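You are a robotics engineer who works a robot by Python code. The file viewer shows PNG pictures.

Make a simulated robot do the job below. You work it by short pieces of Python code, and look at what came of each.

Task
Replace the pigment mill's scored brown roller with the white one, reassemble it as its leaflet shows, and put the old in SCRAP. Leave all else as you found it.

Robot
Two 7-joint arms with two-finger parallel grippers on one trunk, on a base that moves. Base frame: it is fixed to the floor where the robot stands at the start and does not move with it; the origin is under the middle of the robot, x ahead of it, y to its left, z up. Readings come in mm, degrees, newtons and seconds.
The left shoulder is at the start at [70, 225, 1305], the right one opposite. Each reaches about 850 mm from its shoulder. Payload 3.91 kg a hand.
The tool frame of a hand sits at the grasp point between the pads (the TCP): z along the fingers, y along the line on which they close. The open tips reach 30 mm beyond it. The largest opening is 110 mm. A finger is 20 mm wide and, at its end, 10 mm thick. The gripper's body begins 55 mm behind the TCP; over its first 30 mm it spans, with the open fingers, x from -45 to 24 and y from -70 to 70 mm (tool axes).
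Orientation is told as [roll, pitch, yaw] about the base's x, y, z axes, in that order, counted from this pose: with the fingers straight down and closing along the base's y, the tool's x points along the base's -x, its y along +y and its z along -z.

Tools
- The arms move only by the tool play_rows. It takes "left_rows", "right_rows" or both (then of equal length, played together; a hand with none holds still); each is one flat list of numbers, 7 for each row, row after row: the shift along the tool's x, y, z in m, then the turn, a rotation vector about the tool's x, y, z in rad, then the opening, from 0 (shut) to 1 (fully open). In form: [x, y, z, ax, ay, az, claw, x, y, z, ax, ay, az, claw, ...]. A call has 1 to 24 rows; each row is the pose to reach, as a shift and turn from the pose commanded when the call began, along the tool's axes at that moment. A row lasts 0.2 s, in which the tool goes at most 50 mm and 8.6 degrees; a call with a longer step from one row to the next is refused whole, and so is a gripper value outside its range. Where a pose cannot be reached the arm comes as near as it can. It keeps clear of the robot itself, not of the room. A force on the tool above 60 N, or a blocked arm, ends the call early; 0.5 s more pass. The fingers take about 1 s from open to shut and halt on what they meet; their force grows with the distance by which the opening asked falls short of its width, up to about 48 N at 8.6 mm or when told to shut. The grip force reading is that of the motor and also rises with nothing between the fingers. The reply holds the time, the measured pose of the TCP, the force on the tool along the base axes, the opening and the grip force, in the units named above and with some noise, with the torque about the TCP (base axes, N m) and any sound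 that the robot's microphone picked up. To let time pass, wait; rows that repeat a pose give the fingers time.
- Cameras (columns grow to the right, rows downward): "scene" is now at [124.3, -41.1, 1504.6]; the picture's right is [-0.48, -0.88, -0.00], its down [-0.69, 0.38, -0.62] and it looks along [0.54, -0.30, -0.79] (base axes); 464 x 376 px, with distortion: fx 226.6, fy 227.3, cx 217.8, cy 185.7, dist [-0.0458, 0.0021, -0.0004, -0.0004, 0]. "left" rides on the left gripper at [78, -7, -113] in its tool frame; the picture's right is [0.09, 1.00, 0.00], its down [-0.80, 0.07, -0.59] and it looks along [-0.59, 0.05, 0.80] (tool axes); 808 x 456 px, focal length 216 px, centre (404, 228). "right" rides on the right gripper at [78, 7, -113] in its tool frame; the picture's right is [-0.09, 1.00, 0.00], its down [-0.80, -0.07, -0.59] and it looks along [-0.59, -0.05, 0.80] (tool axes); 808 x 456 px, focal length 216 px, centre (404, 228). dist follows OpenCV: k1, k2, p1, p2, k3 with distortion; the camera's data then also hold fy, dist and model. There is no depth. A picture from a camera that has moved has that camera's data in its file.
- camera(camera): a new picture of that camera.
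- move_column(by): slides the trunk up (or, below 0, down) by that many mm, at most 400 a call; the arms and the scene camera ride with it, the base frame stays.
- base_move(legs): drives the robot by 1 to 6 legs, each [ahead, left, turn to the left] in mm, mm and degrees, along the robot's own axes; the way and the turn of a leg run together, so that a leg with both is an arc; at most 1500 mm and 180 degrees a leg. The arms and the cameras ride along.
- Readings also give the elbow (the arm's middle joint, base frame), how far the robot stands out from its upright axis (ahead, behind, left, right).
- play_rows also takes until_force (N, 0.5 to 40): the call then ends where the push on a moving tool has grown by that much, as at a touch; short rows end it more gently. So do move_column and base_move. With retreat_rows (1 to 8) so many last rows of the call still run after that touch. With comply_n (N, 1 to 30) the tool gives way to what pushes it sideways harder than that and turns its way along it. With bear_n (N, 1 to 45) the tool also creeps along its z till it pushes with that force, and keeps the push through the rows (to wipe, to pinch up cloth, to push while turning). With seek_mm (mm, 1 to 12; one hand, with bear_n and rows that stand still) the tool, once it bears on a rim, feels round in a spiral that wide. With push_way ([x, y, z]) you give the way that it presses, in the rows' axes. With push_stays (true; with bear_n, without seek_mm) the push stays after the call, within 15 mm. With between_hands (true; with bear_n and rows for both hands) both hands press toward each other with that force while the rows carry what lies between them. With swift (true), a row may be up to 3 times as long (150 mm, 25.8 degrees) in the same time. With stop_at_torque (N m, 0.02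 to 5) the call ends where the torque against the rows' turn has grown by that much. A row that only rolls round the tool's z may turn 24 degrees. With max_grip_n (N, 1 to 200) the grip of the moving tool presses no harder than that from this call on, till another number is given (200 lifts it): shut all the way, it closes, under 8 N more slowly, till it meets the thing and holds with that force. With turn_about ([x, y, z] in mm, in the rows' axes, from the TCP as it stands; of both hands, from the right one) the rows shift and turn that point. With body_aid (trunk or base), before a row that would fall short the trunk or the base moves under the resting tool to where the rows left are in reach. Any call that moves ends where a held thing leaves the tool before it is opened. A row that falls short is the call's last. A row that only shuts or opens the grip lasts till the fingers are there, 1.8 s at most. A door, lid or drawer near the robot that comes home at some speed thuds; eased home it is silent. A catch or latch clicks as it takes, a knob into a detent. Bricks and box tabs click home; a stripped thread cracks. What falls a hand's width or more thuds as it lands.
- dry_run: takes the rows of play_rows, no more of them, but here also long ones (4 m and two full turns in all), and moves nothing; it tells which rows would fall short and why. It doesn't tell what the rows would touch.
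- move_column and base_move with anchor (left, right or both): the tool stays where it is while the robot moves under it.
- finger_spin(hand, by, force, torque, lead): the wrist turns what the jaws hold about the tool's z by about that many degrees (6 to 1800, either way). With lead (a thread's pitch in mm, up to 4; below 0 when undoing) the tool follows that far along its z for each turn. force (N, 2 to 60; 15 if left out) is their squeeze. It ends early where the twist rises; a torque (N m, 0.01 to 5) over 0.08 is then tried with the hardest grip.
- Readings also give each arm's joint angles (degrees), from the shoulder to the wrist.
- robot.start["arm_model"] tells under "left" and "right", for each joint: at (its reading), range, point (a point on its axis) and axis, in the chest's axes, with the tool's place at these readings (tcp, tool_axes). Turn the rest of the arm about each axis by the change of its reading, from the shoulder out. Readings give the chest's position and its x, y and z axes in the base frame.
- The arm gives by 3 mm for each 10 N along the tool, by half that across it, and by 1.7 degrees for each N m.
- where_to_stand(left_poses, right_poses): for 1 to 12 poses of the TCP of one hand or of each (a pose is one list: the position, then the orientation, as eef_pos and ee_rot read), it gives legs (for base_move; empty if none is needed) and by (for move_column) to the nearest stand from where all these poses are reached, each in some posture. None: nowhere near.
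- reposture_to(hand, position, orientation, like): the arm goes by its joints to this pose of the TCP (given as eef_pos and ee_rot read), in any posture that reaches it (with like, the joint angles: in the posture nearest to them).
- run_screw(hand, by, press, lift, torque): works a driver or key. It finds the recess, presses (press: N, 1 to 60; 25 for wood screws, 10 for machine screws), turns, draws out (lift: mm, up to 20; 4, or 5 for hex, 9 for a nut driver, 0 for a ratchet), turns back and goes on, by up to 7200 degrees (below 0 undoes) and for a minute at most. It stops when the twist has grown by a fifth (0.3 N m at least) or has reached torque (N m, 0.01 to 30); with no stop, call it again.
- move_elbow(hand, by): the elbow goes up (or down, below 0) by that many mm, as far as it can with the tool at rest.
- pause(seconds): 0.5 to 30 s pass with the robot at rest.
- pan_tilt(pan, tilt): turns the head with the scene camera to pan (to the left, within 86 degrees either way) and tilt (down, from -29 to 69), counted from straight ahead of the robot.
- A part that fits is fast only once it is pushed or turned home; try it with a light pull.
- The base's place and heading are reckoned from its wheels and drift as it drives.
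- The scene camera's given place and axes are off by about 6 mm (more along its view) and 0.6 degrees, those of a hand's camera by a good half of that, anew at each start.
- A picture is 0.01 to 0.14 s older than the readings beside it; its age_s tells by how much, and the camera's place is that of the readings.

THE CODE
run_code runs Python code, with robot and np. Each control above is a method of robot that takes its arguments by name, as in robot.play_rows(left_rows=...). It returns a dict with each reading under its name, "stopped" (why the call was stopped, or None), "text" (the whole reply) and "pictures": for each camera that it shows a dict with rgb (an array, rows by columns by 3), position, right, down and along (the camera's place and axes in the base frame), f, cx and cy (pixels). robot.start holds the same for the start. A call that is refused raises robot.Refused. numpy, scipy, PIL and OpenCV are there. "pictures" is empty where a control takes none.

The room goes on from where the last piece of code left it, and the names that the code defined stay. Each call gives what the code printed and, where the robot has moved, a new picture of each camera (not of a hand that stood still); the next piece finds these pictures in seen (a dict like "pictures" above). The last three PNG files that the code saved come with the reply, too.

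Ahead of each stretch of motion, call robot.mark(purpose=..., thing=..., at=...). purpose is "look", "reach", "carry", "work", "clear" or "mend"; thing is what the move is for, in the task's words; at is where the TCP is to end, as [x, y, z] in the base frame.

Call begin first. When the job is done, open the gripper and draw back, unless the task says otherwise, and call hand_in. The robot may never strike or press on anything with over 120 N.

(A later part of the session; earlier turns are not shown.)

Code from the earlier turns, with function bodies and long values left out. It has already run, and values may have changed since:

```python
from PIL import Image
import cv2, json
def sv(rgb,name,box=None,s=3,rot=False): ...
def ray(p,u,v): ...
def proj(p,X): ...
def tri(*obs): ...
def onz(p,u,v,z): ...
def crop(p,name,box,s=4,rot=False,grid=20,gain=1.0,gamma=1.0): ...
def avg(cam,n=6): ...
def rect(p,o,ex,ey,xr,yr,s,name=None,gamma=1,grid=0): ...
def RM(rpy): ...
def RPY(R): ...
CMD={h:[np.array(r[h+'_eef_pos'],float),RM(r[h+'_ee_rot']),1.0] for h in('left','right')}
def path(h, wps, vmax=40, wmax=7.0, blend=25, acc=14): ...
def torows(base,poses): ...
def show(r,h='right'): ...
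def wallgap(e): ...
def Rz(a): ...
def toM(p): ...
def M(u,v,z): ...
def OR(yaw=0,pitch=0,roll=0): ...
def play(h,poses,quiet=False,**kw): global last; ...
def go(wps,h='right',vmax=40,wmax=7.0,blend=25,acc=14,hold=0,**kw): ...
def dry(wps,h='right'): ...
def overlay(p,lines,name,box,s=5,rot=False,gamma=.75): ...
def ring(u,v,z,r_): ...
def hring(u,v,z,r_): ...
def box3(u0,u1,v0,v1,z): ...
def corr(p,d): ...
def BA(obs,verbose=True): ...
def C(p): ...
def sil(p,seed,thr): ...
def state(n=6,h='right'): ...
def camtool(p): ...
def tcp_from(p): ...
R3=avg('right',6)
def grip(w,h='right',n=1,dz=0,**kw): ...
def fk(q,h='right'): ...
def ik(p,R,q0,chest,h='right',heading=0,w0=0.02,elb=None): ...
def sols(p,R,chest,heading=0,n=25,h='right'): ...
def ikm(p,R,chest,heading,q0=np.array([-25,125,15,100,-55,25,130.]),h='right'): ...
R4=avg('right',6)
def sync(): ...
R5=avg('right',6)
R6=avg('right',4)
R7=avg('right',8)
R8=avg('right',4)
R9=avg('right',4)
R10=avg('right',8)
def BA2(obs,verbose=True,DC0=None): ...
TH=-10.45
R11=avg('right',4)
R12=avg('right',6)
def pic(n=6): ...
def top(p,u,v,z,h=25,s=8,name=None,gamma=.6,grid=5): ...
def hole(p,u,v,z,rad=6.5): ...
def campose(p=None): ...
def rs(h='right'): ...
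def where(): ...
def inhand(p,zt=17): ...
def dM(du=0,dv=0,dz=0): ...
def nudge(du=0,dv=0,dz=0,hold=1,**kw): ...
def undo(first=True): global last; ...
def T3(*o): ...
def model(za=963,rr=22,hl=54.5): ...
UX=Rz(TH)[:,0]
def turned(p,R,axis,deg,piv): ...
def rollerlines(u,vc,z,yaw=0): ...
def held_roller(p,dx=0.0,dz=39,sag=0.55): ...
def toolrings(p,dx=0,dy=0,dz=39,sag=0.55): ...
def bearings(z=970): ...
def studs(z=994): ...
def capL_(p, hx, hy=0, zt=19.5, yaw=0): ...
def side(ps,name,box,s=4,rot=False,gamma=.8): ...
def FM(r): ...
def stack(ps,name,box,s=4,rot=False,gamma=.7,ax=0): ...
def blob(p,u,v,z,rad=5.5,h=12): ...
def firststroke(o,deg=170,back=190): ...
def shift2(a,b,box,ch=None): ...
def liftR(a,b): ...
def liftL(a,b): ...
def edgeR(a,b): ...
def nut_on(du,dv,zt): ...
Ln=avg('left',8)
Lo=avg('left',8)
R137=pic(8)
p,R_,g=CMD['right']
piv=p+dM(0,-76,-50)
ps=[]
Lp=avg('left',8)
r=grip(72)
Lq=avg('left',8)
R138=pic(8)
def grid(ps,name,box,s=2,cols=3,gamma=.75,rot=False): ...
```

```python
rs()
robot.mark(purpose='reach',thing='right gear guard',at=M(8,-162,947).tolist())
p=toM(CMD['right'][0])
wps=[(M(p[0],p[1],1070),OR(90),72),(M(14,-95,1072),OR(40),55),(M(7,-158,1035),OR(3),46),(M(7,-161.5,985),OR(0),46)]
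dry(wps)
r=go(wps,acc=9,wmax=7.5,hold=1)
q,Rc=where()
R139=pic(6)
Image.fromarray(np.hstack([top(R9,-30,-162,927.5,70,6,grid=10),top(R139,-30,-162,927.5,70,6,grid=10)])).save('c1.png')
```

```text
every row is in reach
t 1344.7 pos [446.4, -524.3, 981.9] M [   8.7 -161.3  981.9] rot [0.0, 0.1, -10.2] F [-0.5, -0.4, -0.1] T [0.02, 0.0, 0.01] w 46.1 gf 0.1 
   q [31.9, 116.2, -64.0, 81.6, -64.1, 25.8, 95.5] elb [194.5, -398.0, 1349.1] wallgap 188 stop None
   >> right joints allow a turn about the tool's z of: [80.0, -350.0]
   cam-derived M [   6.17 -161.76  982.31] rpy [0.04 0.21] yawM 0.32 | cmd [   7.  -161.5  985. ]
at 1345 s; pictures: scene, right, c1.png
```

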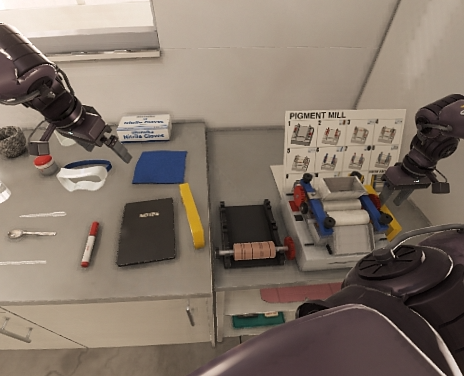

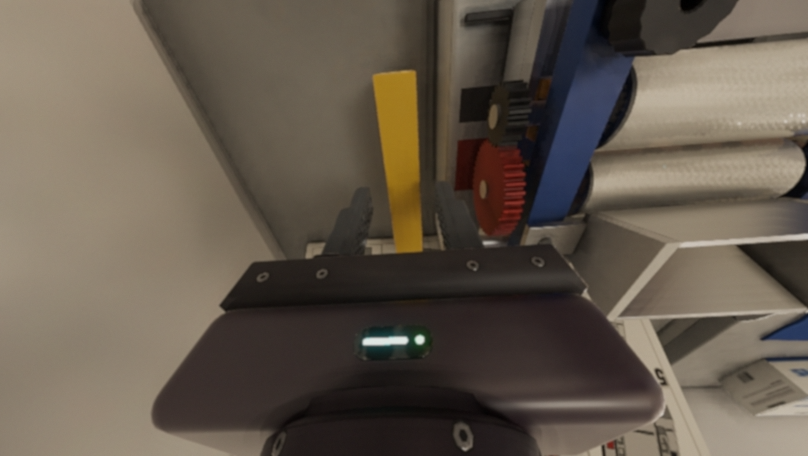

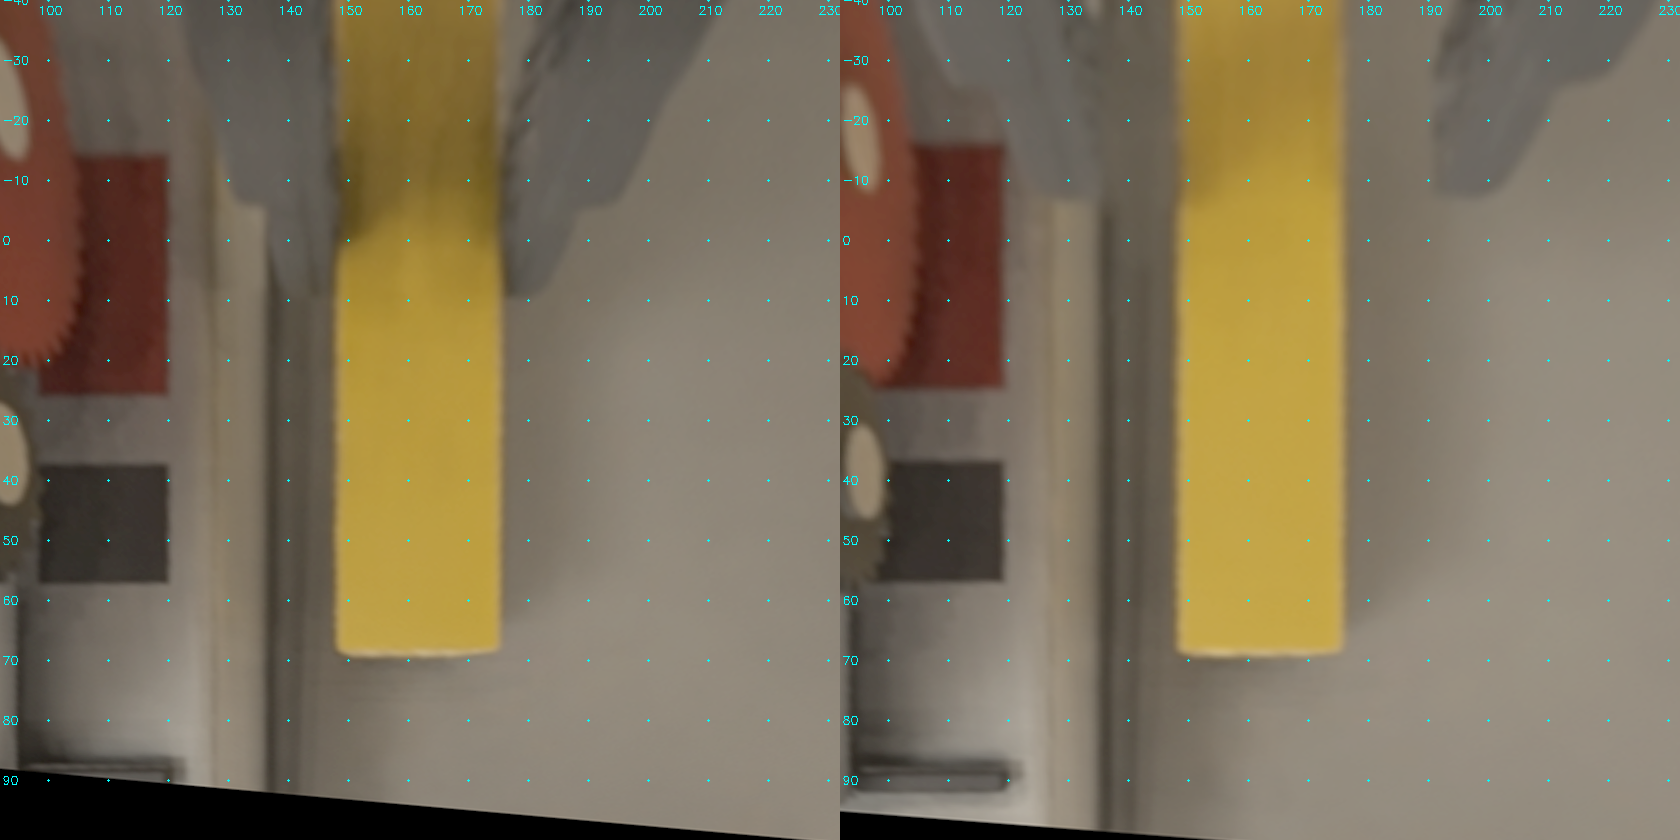

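```python
r=go([(M(7.8,-161.6,952),OR(-.2),42)],vmax=12,acc=6,hold=1,until_force=6)
q,Rc=where()
if not r['stopped']:
    r=grip(0,max_grip_n=30);FM(r)
    R140=pic(6);q,Rc=where()
    if 24<r['right_width']<29:
        robot.mark(purpose='carry',thing='right gear guard',at=M(-11,-105,1020).tolist())
        wps=[(M(5,-162,1040),OR(-.2),None),(M(-4,-150,1115),OR(-.2),None),(M(-11,-108,1118),OR(-.2),None),(M(-11,-107,1098),OR(-.2),None)]
        dry(wps)
        r=go(wps,acc=9,hold=2,blend=18)
        q,Rc=where();FM(r)
        R141=pic(8)
        grid([R8,R140,R141],'c1.png',(310,20,490,260),3)
```

```text
t 1346.5 pos [447.7, -525.1, 951.5] M [  10.1 -161.9  951.5] rot [0.0, 0.3, -10.1] F [0.4, -0.1, -0.3] T [-0.04, 0.01, 0.04] w 43.2 gf 0.0 
   q [32.1, 113.2, -67.3, 80.6, -60.5, 24.4, 96.6] elb [204.3, -400.3, 1333.1] wallgap 188 stop None
   >> right joints allow a turn about the tool's z of: [80.0, -340.0]
   cam-derived M [   7.57 -161.5   949.91] rpy [0.04 0.5 ] yawM 0.31 | cmd [   7.8 -161.6  952. ]
t 1347.9 pos [447.9, -525.4, 951.5] M [  10.4 -162.1  951.5] rot [0.1, 0.0, -10.7] F [-0.6, 0.5, -0.5] T [0.01, -0.04, 0.01] w 26.3 gf 26.6 
   q [32.4, 113.2, -67.6, 80.5, -60.3, 24.4, 97.0] elb [202.7, -399.8, 1329.5] wallgap 188 stop None
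   >> right joints allow a turn about the tool's z of: [80.0, -340.0]
   F(M) [-0.7  0.4 -0.5] T(M) [ 0.02 -0.04  0.01]
   cam-derived M [   7.38 -161.33  950.85] rpy [0.13 0.25] yawM -0.2 | cmd [   7.8 -161.6  952. ]
every row is in reach
t 1350.7 pos [440.5, -467.2, 1098.6] M [  -7.5 -106.3 1098.6] rot [0.1, 0.1, -10.7] F [0.2, -0.3, -1.0] T [0.02, 0.03, -0.02] w 26.3 gf 26.3 
   q [26.8, 131.9, -49.7, 94.8, -71.2, 35.3, 102.3] elb [162.9, -360.2, 1417.8] wallgap 219 stop None
   >> right joints allow a turn about the tool's z of: [70.0, -290.0]
   cam-derived M [  -8.91 -107.26 1098.39] rpy [0.14 0.29] yawM -0.29 | cmd [ -11. -107. 1098.]
   F(M) [ 0.3 -0.3 -1. ] T(M) [ 0.01  0.03 -0.02]
at 1351 s; pictures: scene, right, c1.png
```

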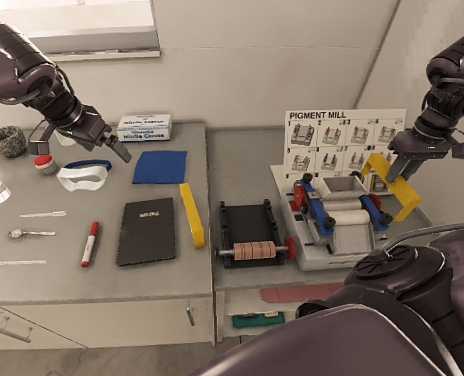

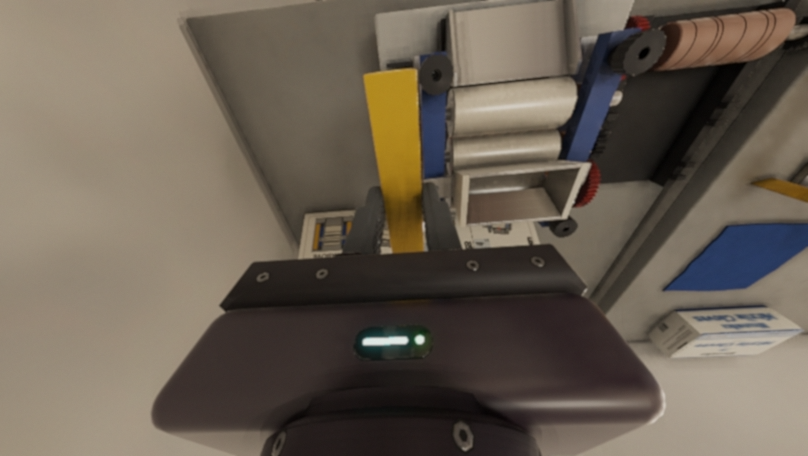

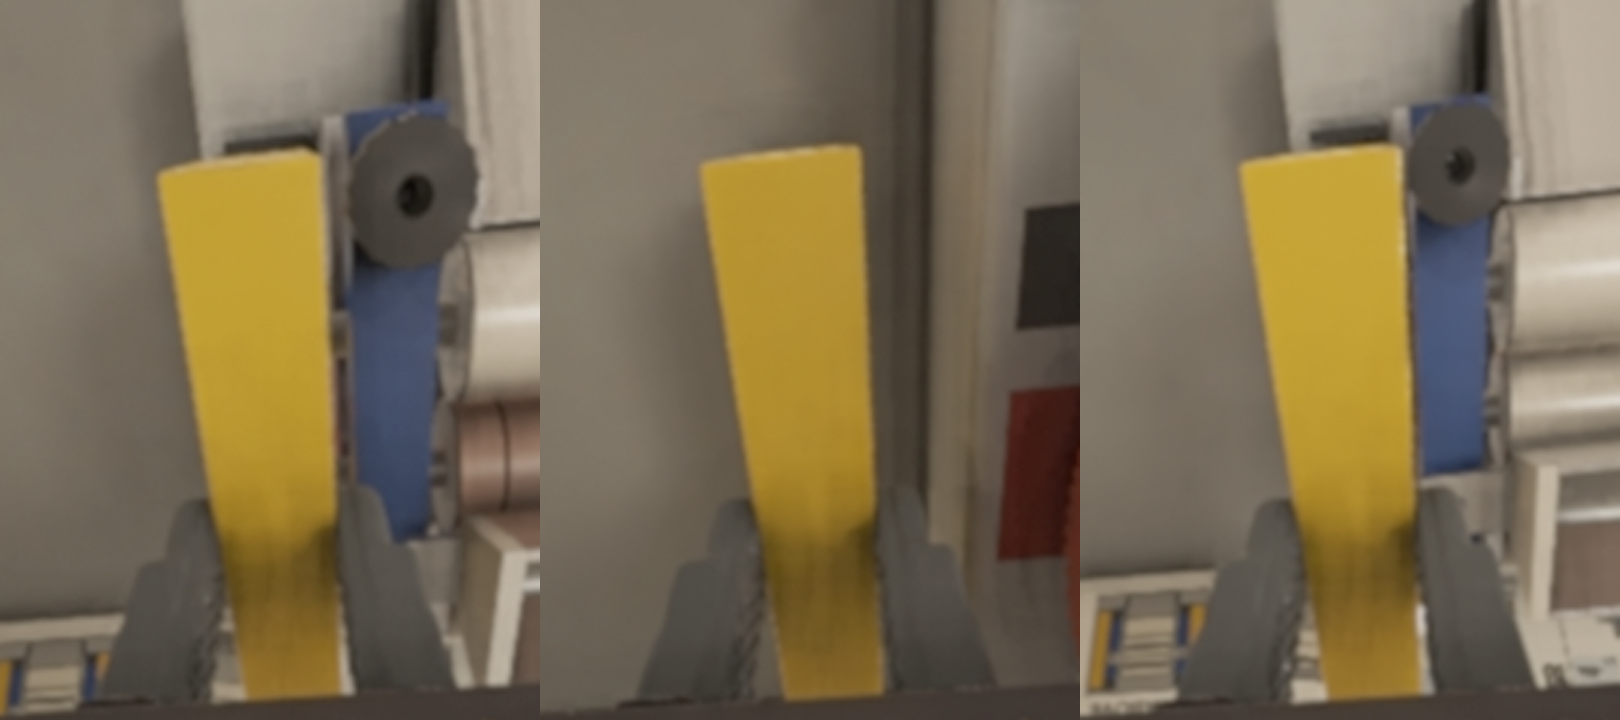

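```python
q,Rc=campose(R141);zt=q[2]-23.4
print('nut in R7',hole(R7,-80,-75,1008),'R8',hole(R8,-80,-75,1008),'R141',hole(R141,-80,-75,1008))
ims=[top(R7,-80,-100,997.5,30,10,grid=5),top(R7,-80,-100,925,30,10,grid=5),top(R139,-80,-100,925,30,10,grid=5)]
ims2=[top(R141,-80,-100,zt,30,10,grid=5),top(R141,-80,-100,zt-77.5,30,10,grid=5),top(R141,-80,-100,925,30,10,grid=5)]
Image.fromarray(np.vstack([np.hstack(ims),np.hstack(ims2)])).save('c1.png')
crop(R139,'c2.png',(440,0,540,60),14,gamma=.6,grid=10)
```

```text
nut in R7 [-80.29 -76.27] R8 [-78.33 -75.07] R141 [-78.79 -75.65]
at 1351 s; pictures: c1.png, c2.png
```

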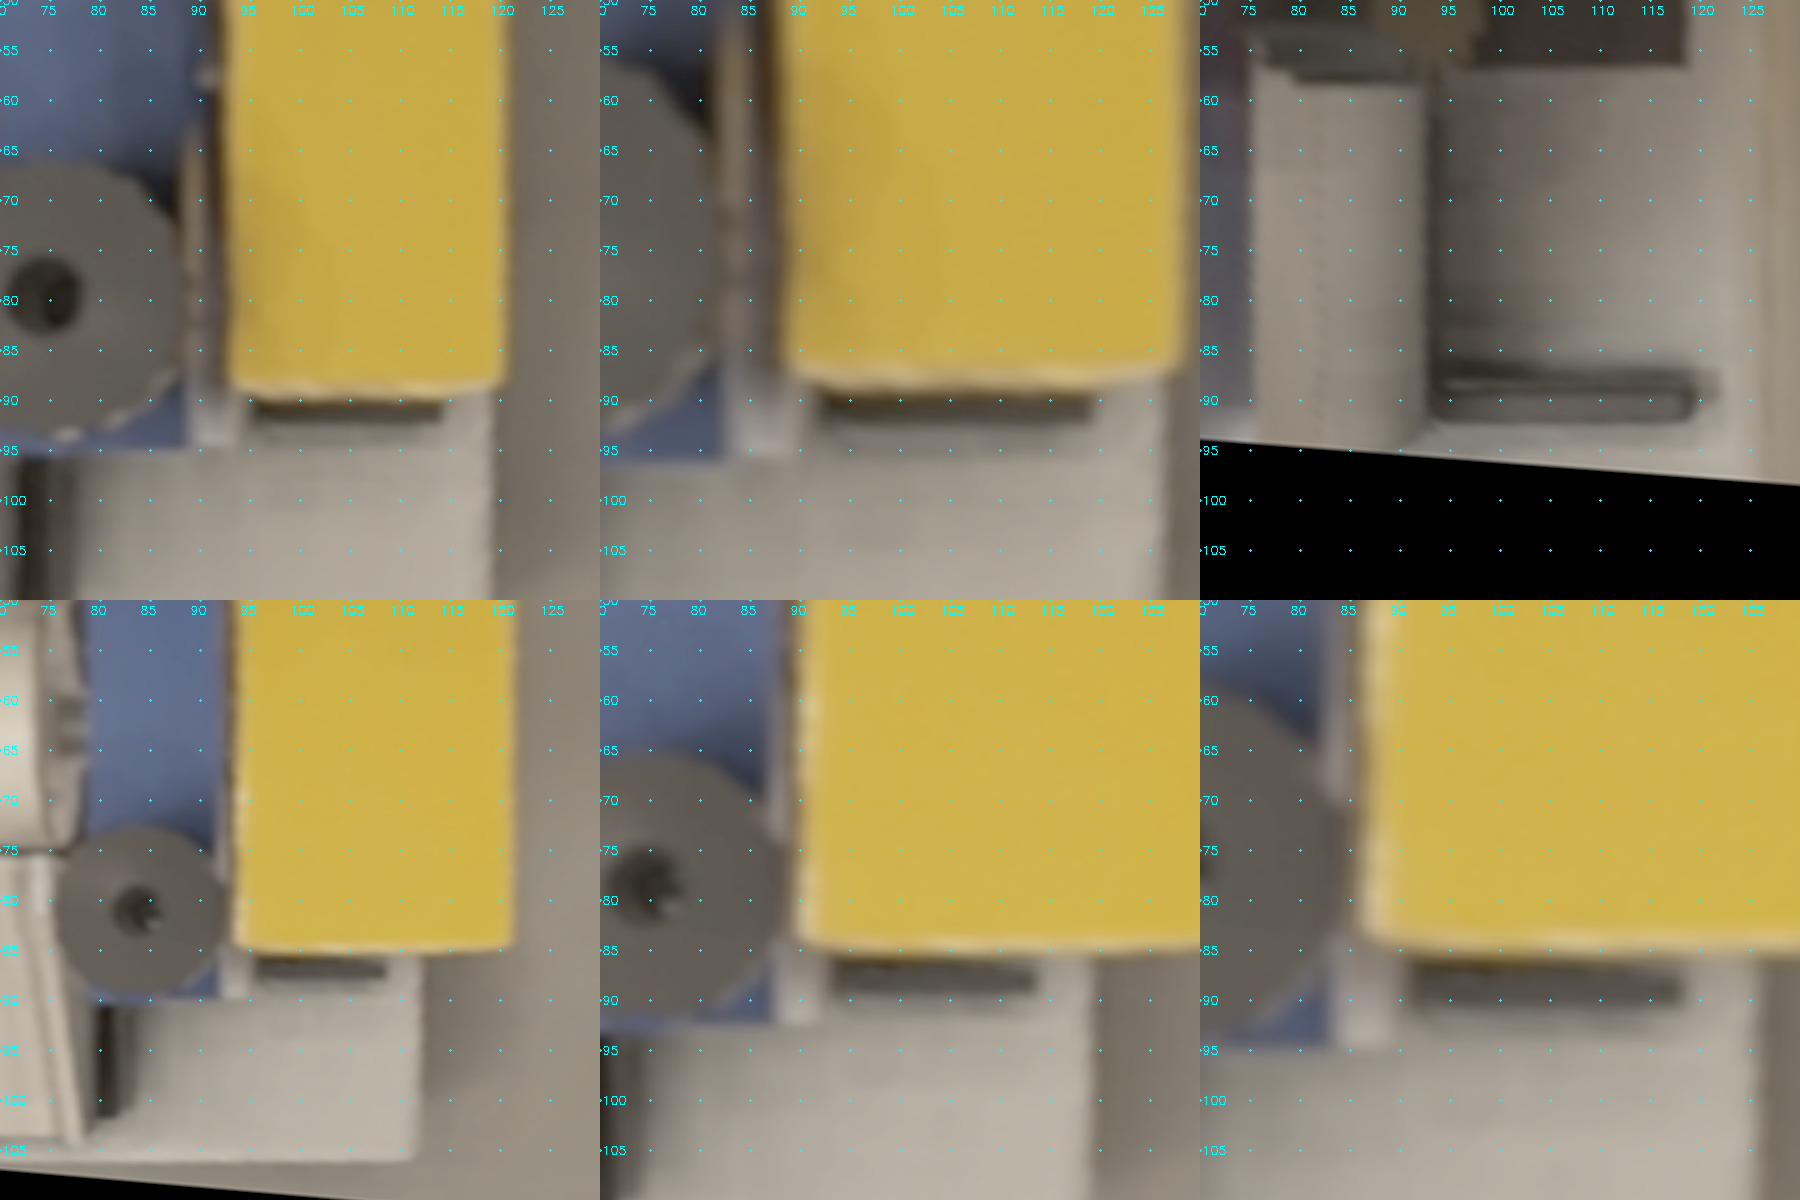

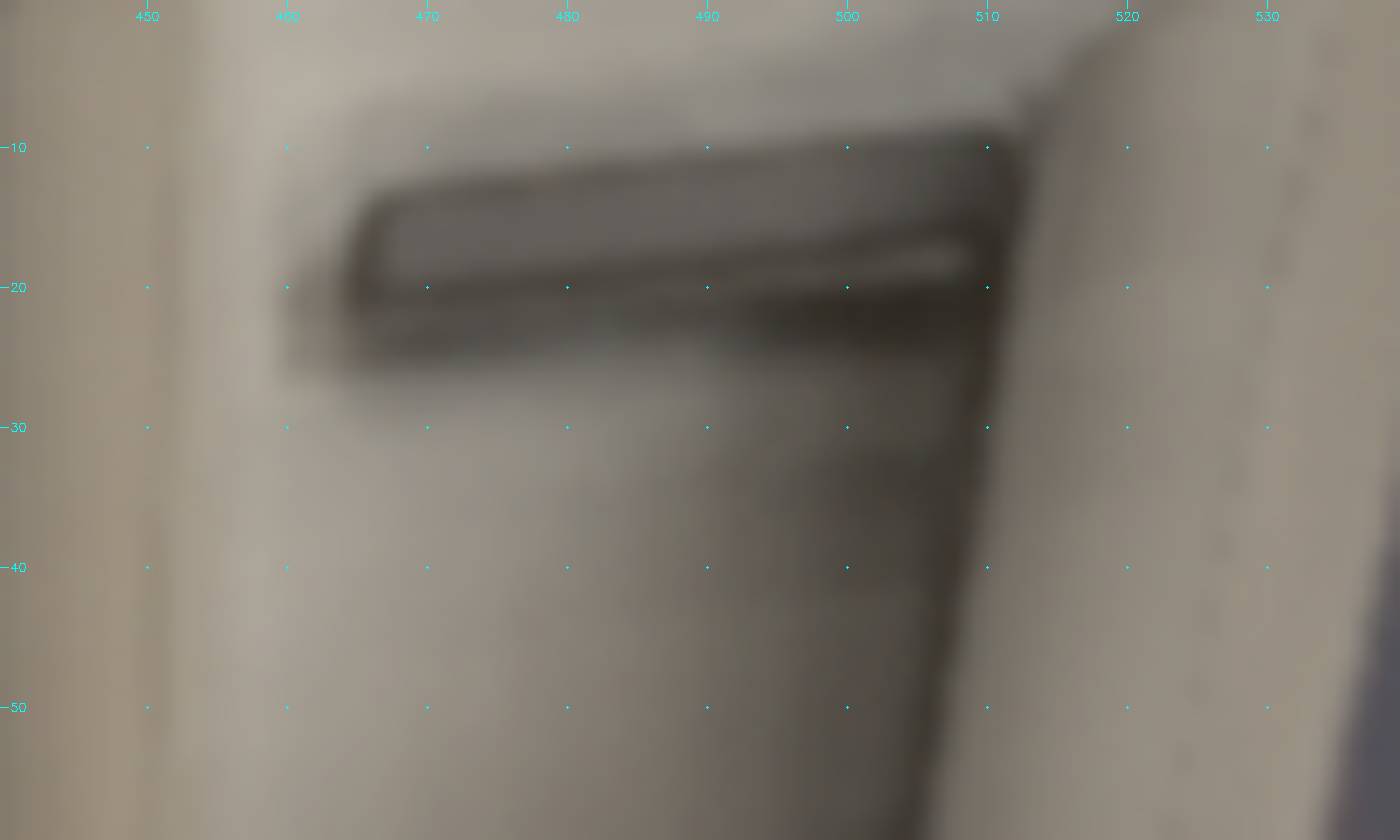

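```python
p,R_,g=CMD['right']
R2=OR(0.0)
r=go([(p+dM(-2.2,0,-12),R2,None),(p+dM(-2.4,.3,-66),R2,None)],vmax=8,acc=5,blend=4,hold=1,until_force=5)
q,Rc=where();FM(r)
R142=pic(8);zt=q[2]-23.4
print('nut',hole(R142,-80,-75,1008),'zt',zt)
ims=[top(R7,-80,-100,997.5,30,10,grid=5),top(R142,-80,-100,zt,30,10,grid=5)]
ims2=[top(R7,-80,-100,925,30,10,grid=5),top(R142,-80,-100,925,30,10,grid=5)]
Image.fromarray(np.vstack([np.hstack(ims),np.hstack(ims2)])).save('c1.png')
```

```text
t 1353.9 pos [436.1, -467.4, 1032.2] M [ -11.8 -107.2 1032.2] rot [0.2, 0.4, -10.3] F [-0.3, 0.3, -0.3] T [-0.02, 0.03, 0.0] w 26.3 gf 26.7 
   q [30.6, 126.8, -58.2, 97.5, -64.5, 28.2, 105.2] elb [167.1, -376.7, 1389.3] wallgap 204 stop None
   >> right joints allow a turn about the tool's z of: [70.0, -310.0]
   cam-derived M [ -13.32 -108.11 1032.88] rpy [0.27 0.36] yawM 0.23 | cmd [ -13.4 -106.7 1032. ]
   F(M) [-0.3  0.2 -0.3] T(M) [-0.03  0.03  0.  ]
nut [-79.39 -75.7 ] zt 1009.4837641478927
at 1354 s; pictures: scene, right, c1.png
```

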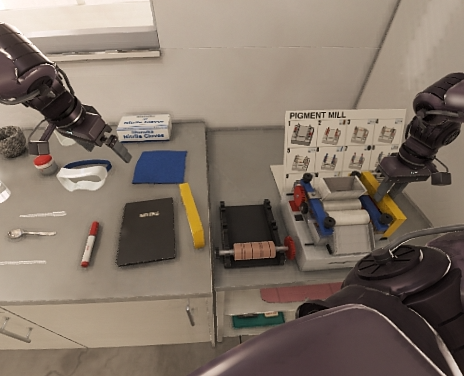

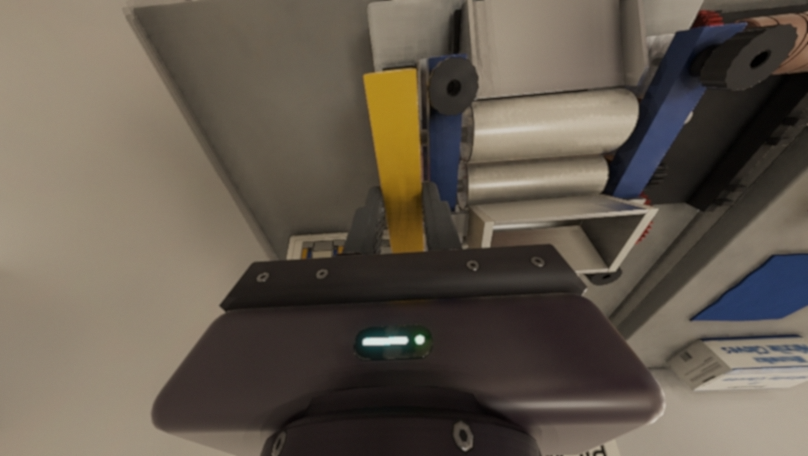

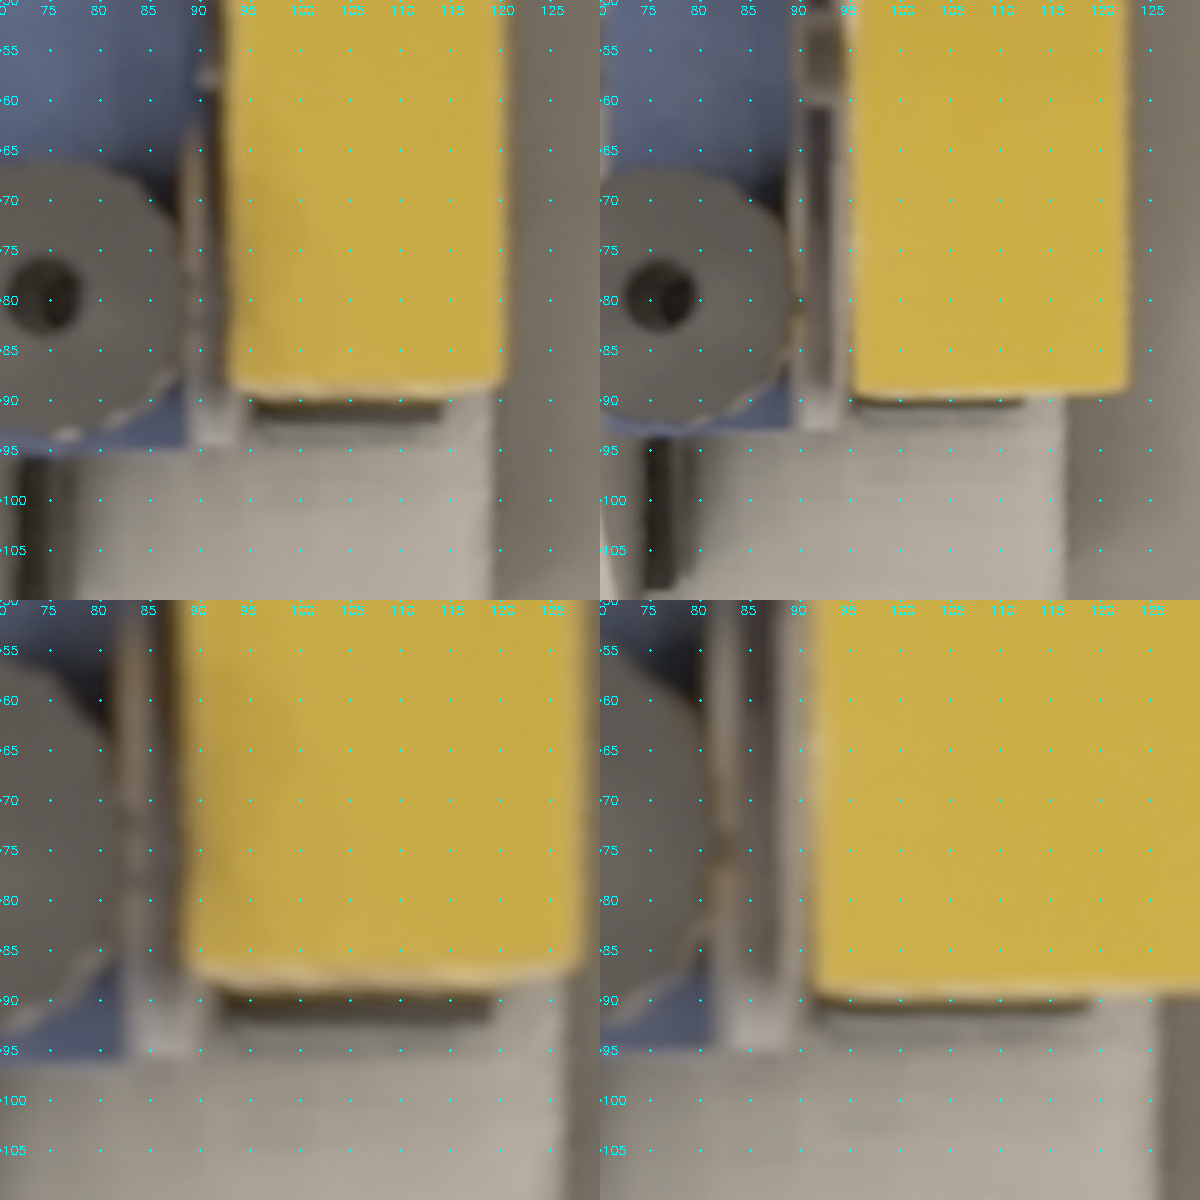

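```python
p,R_,g=CMD['right']
R2=OR(-.2)
r=play('right',[(p+dM(*d),R2,0.) for d in [(1,1.2,-1),(1.9,2.3,-2),(1.9,2.3,-3.5),(1.9,2.3,-5.5),(1.9,2.3,-7.5),(1.9,2.3,-9.5),(1.9,2.3,-11.5),(1.9,2.3,-13.5),(1.9,2.3,-15.5)]],until_force=6)
q,Rc=where();FM(r)
R143=pic(8);zt=q[2]-23.4
print('nut',hole(R143,-80,-75,1008),'zt',zt)
ims=[top(R7,-80,-100,997.5,30,10,grid=5),top(R143,-80,-100,zt,30,10,grid=5)]
ims2=[top(R7,-80,-100,925,30,10,grid=5),top(R143,-80,-100,925,30,10,grid=5)]
Image.fromarray(np.vstack([np.hstack(ims),np.hstack(ims2)])).save('c1.png')
```

```text
t 1356.4 pos [438.0, -465.3, 1020.4] M [ -10.3 -104.8 1020.4] rot [-0.3, 0.1, -10.2] F [1.0, -2.9, -0.1] T [-0.03, 0.0, 0.01] w 26.2 gf 27.2 
   q [31.0, 125.7, -59.1, 98.1, -63.3, 26.2, 106.4] elb [171.2, -379.5, 1384.8] wallgap 202 stop stopped in row 9 (right hand): the force on the tool changed by as much as was asked; the commanded pose now lies on the row's line, as far along as the tool got
   >> right joints allow a turn about the tool's z of: [70.0, -310.0]
   >> heard: snap
   >> stopped in row 9 (right hand): the force on the tool changed by as much as was asked; the commanded pose now lies on the row's line, as far along as the tool got
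   cam-derived M [ -12.46 -104.37 1020.03] rpy [-0.3   0.08] yawM 0.18 | cmd [ -10.29 -104.84 1020.4 ]
   F(M) [ 1.5 -2.7 -0.1] T(M) [-0.03 -0.01  0.01]
nut [-80.07 -74.55] zt 996.6317484094949
at 1356 s; pictures: scene, right, c1.png
```

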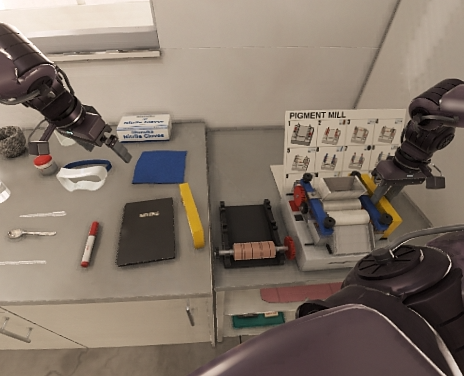

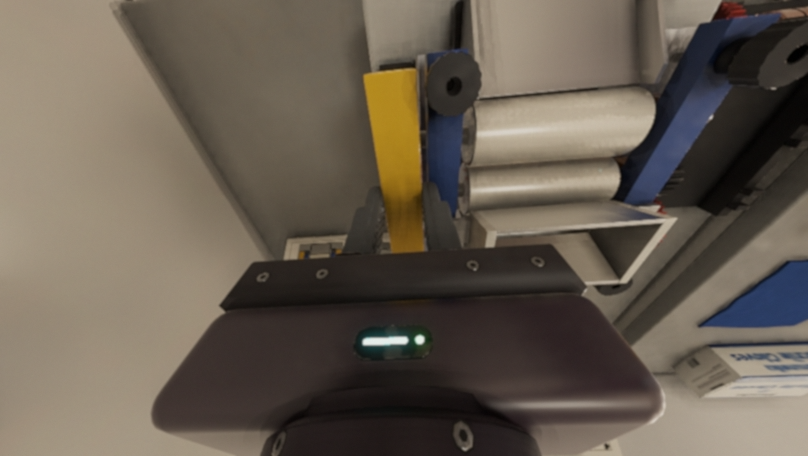

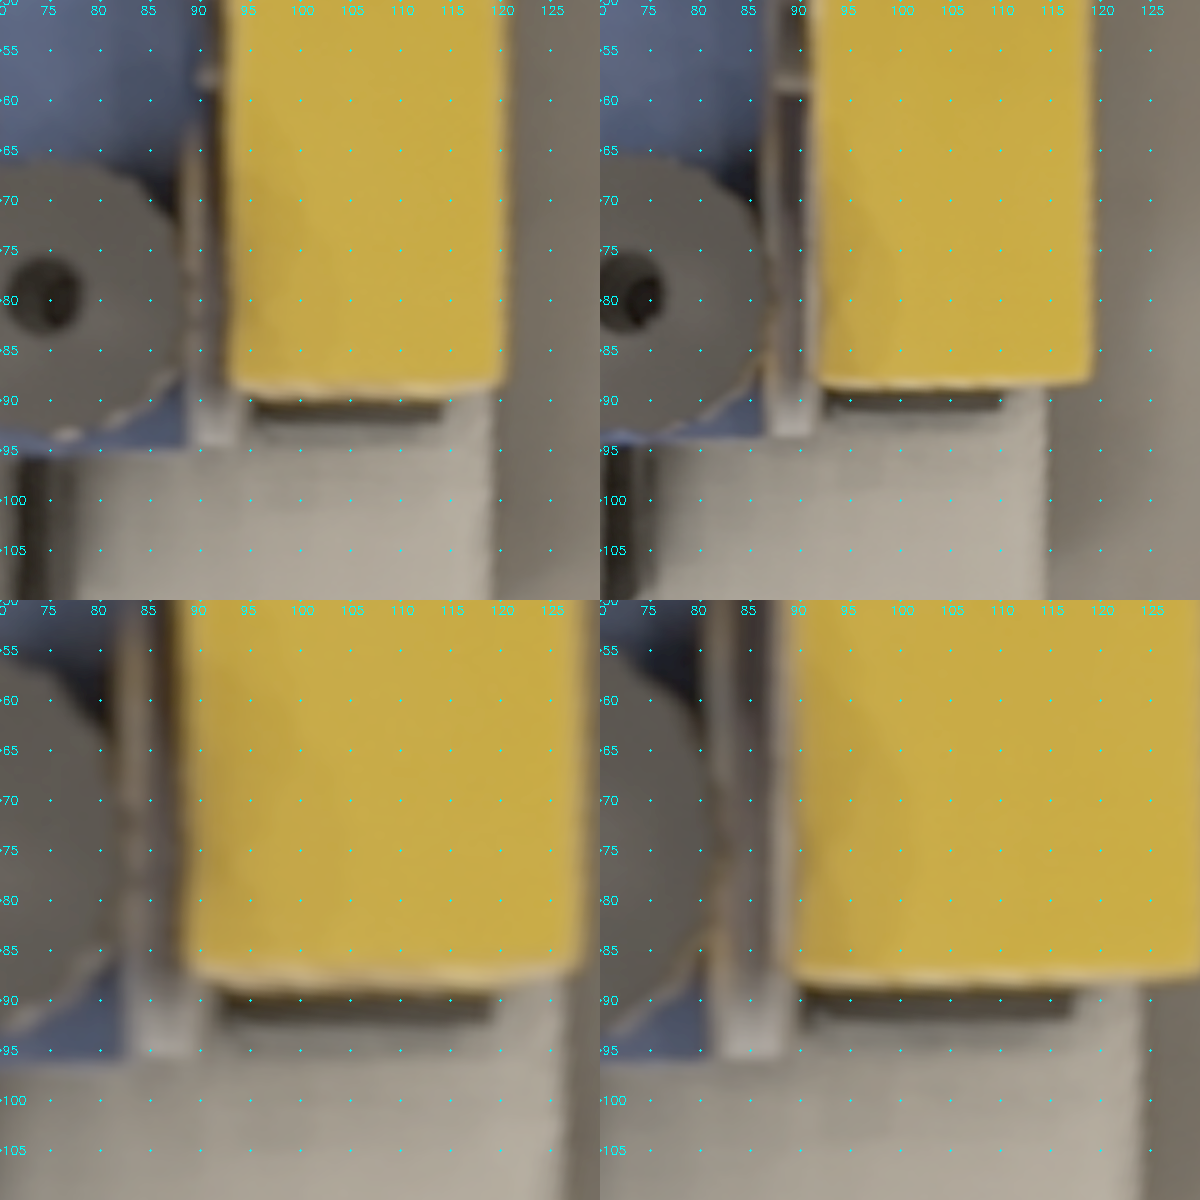

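```python
robot.mark(purpose='work',thing='right gear guard (light pull)',at=M(-11,-105,1021).tolist())
p,R_,g=CMD['right']
z0=toM(campose()[0])[2]
r=play('right',[(p+dM(.5,-.8,dz),R_,0.) for dz in (.6,1.2,1.8,1.8,1.8,1.8)]);FM(r);where()
```

```text
t 1357.6 pos [438.0, -465.5, 1020.5] M [ -10.2 -105.  1020.5] rot [-0.2, 0.2, -10.3] F [-2.2, 2.2, -6.1] T [-0.26, 0.05, -0.01] w 26.2 gf 26.4 
   q [30.9, 125.6, -59.1, 97.8, -63.4, 26.5, 106.1] elb [168.1, -381.5, 1382.9] wallgap 199 stop None
   >> right joints allow a turn about the tool's z of: [70.0, -310.0]
   F(M) [-2.6  1.8 -6.1] T(M) [-0.27  0.   -0.01]
   cam-derived M [ -13.1  -104.43 1021.52] rpy [-0.12  0.15] yawM 0.24 | cmd [  -9.79 -105.64 1022.2 ]
at 1358 s; pictures: scene
```

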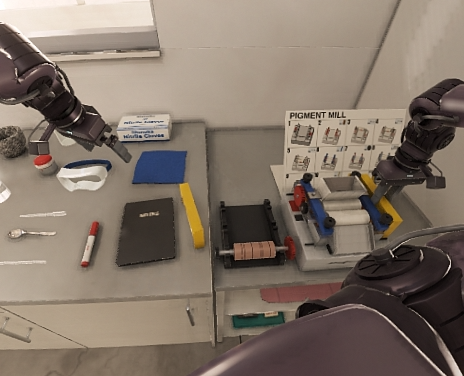

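```python
robot.mark(purpose='clear',thing='right gear guard',at=M(-11,-105,1070).tolist())
p,R_,g=CMD['right']
r=play('right',[(p+dM(-.3,.3,-1.5),R_,0.),(p+dM(-.3,.3,-1.5),R_,40/110)])
R144=pic(6)
robot.mark(purpose='reach',thing='left gear guard',at=M(8,416,1001).tolist())
p=toM(CMD['right'][0])
wps=[(M(p[0],p[1],1075),OR(0),42),(M(-8,100,1090),OR(10),46),(M(5,385,1085),OR(16),46),(M(8,416,1037),OR(15),46)]
dry(wps)
```

```text
t 1358.6 pos [437.9, -464.3, 1020.1] M [ -10.6 -103.9 1020.1] rot [0.3, 0.3, -10.2] F [0.8, 0.2, -0.3] T [0.02, 0.02, -0.02] w 40.4 gf 0.1 
   q [30.9, 125.6, -59.2, 97.5, -63.4, 27.1, 105.8] elb [168.1, -381.5, 1382.9] wallgap 199 stop None
   >> right joints allow a turn about the tool's z of: [70.0, -310.0]
every row is in reach
at 1359 s; pictures: scene, right
```

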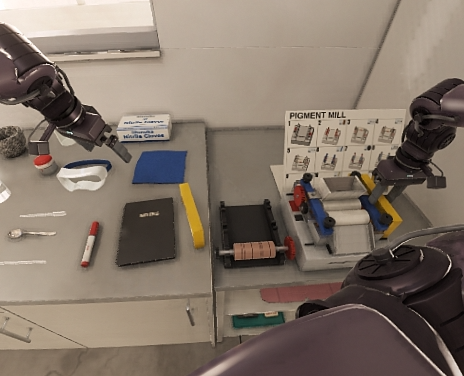

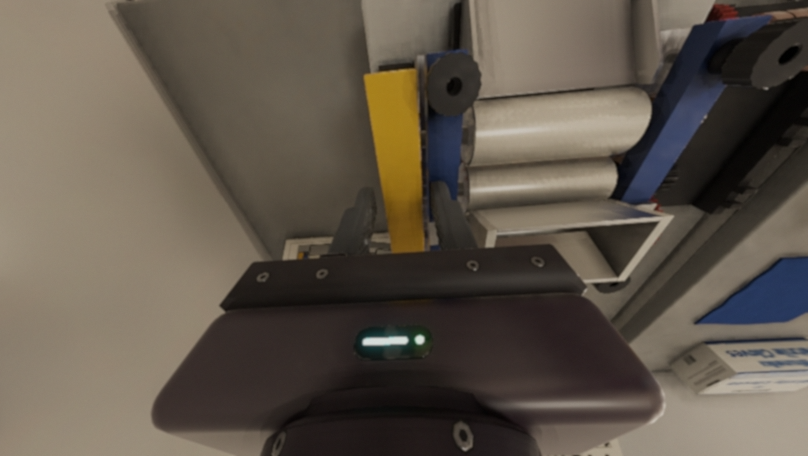

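```python
r=go(wps,acc=10,hold=1)
q,Rc=where()
R145=pic(6)
Image.fromarray(np.hstack([top(R6,-30,405,978.5,70,6,grid=10),top(R145,-30,405,978.5,70,6,grid=10)])).save('c1.png')
```

```text
t 1362.7 pos [554.4, 42.0, 1042.1] M [  12.2  415.2 1042.1] rot [0.5, 0.2, 4.0] F [-0.1, -0.1, -0.2] T [-0.03, 0.02, 0.0] w 45.3 gf 0.1 
   q [-51.6, 144.9, 49.9, 103.3, -67.0, 26.3, 166.6] elb [405.7, -204.4, 1390.4] wallgap 419 stop None
   >> right joints allow a turn about the tool's z of: [10.0, -340.0]
   cam-derived M [  10.57  415.07 1040.39] rpy [0.51 0.26] yawM 14.5 | cmd [   8.  416. 1037.]
at 1363 s; pictures: scene, right, c1.png
```

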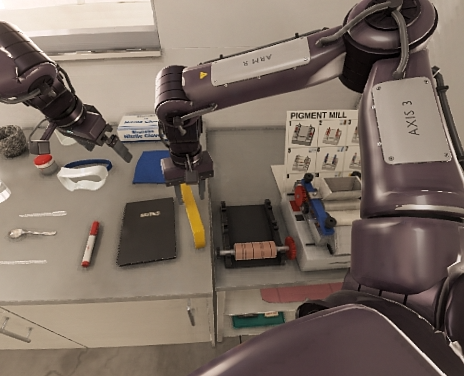

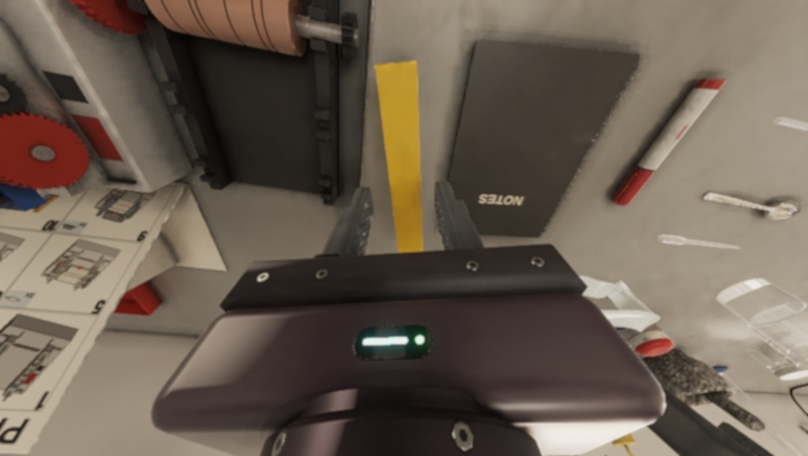

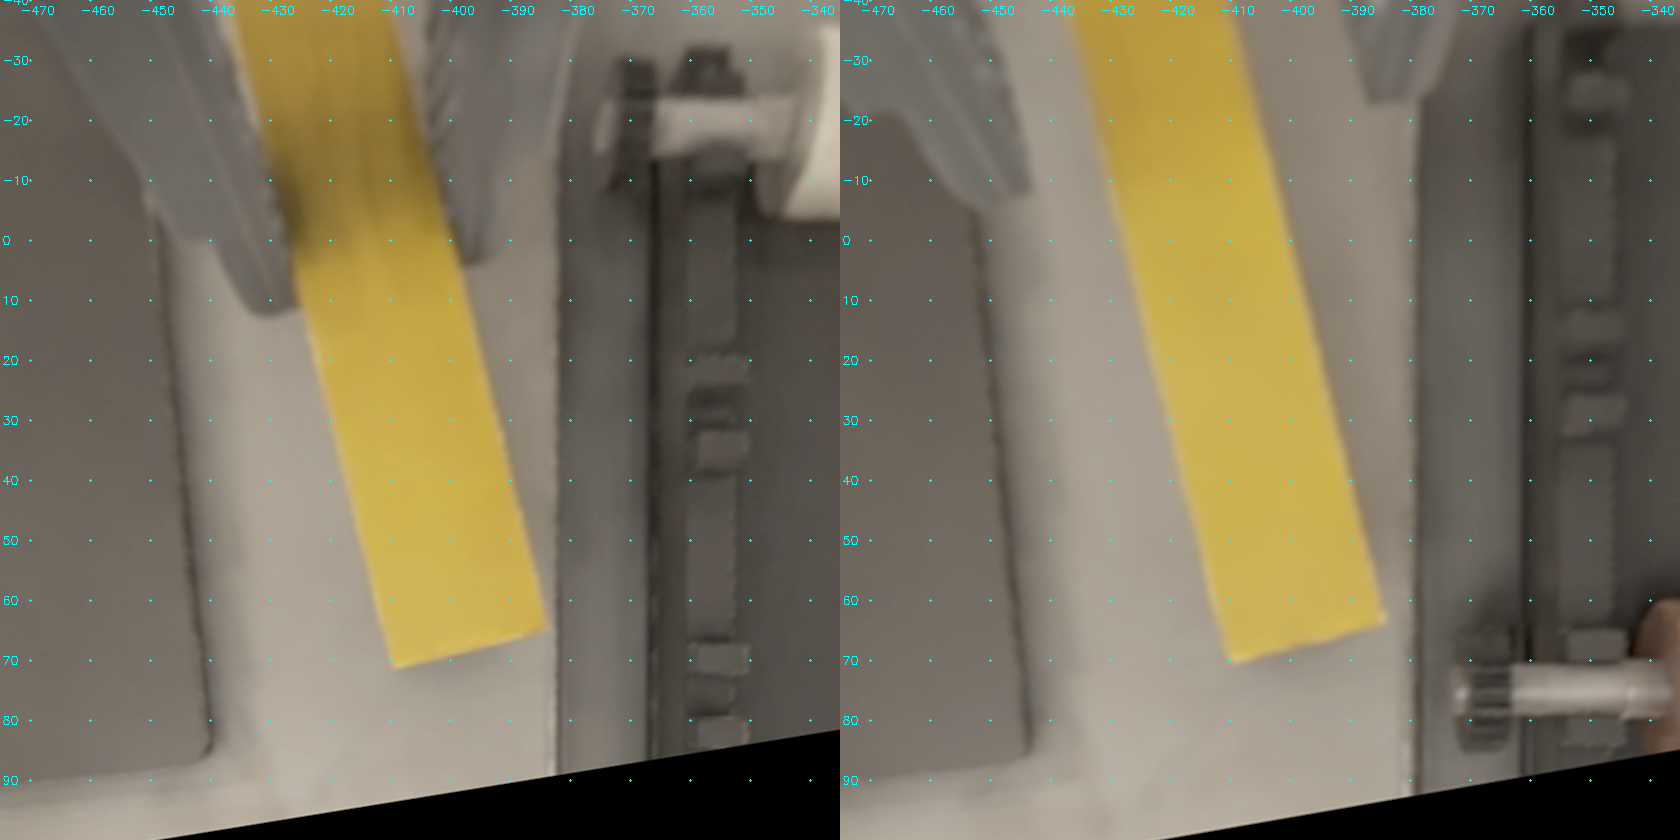

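```python
r=go([(M(4.8,416.5,998.5),OR(14.5),42)],vmax=12,acc=6,hold=1,until_force=6)
q,Rc=where()
R146=pic(4)
grid([R6,R146],'c1.png',(310,20,490,260),3,cols=2)
if not r['stopped'] and abs((q[2]+r['right_eef_pos'][2])/2-1002)<2.2:
    r=grip(0,max_grip_n=30);FM(r)
    R147=pic(6);q,Rc=where()
    grid([R6,R140,R147],'c1.png',(310,20,490,260),3)
```

```text
t 1364.8 pos [550.6, 44.4, 1002.6] M [   8.   416.8 1002.6] rot [0.4, 0.1, 3.8] F [0.5, 0.1, -0.4] T [-0.03, 0.01, 0.04] w 42.5 gf 0.0 
   q [-56.0, 145.4, 48.8, 104.0, -63.3, 21.9, 168.9] elb [419.3, -198.1, 1372.7] wallgap 428 stop None
   >> right joints allow a turn about the tool's z of: [0.0, -340.0]
   cam-derived M [   6.18  417.36 1002.  ] rpy [0.5  0.11] yawM 14.03 | cmd [  4.8 416.5 998.5]
t 1366.0 pos [550.5, 44.5, 1003.2] M [   7.9  416.9 1003.2] rot [0.5, 0.0, 3.5] F [0.2, 0.7, 0.1] T [0.0, -0.01, 0.01] w 26.2 gf 27.6 
   q [-55.8, 145.3, 48.7, 104.0, -63.3, 21.8, 168.9] elb [417.4, -197.7, 1372.3] wallgap 428 stop None
   >> right joints allow a turn about the tool's z of: [0.0, -340.0]
   F(M) [0.1 0.7 0.1] T(M) [ 0.   -0.01  0.01]
   cam-derived M [   7.03  415.95 1003.39] rpy [ 0.55 -0.04] yawM 14.05 | cmd [  4.8 416.5 998.5]
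at 1366 s; pictures: scene, right, c1.png
```

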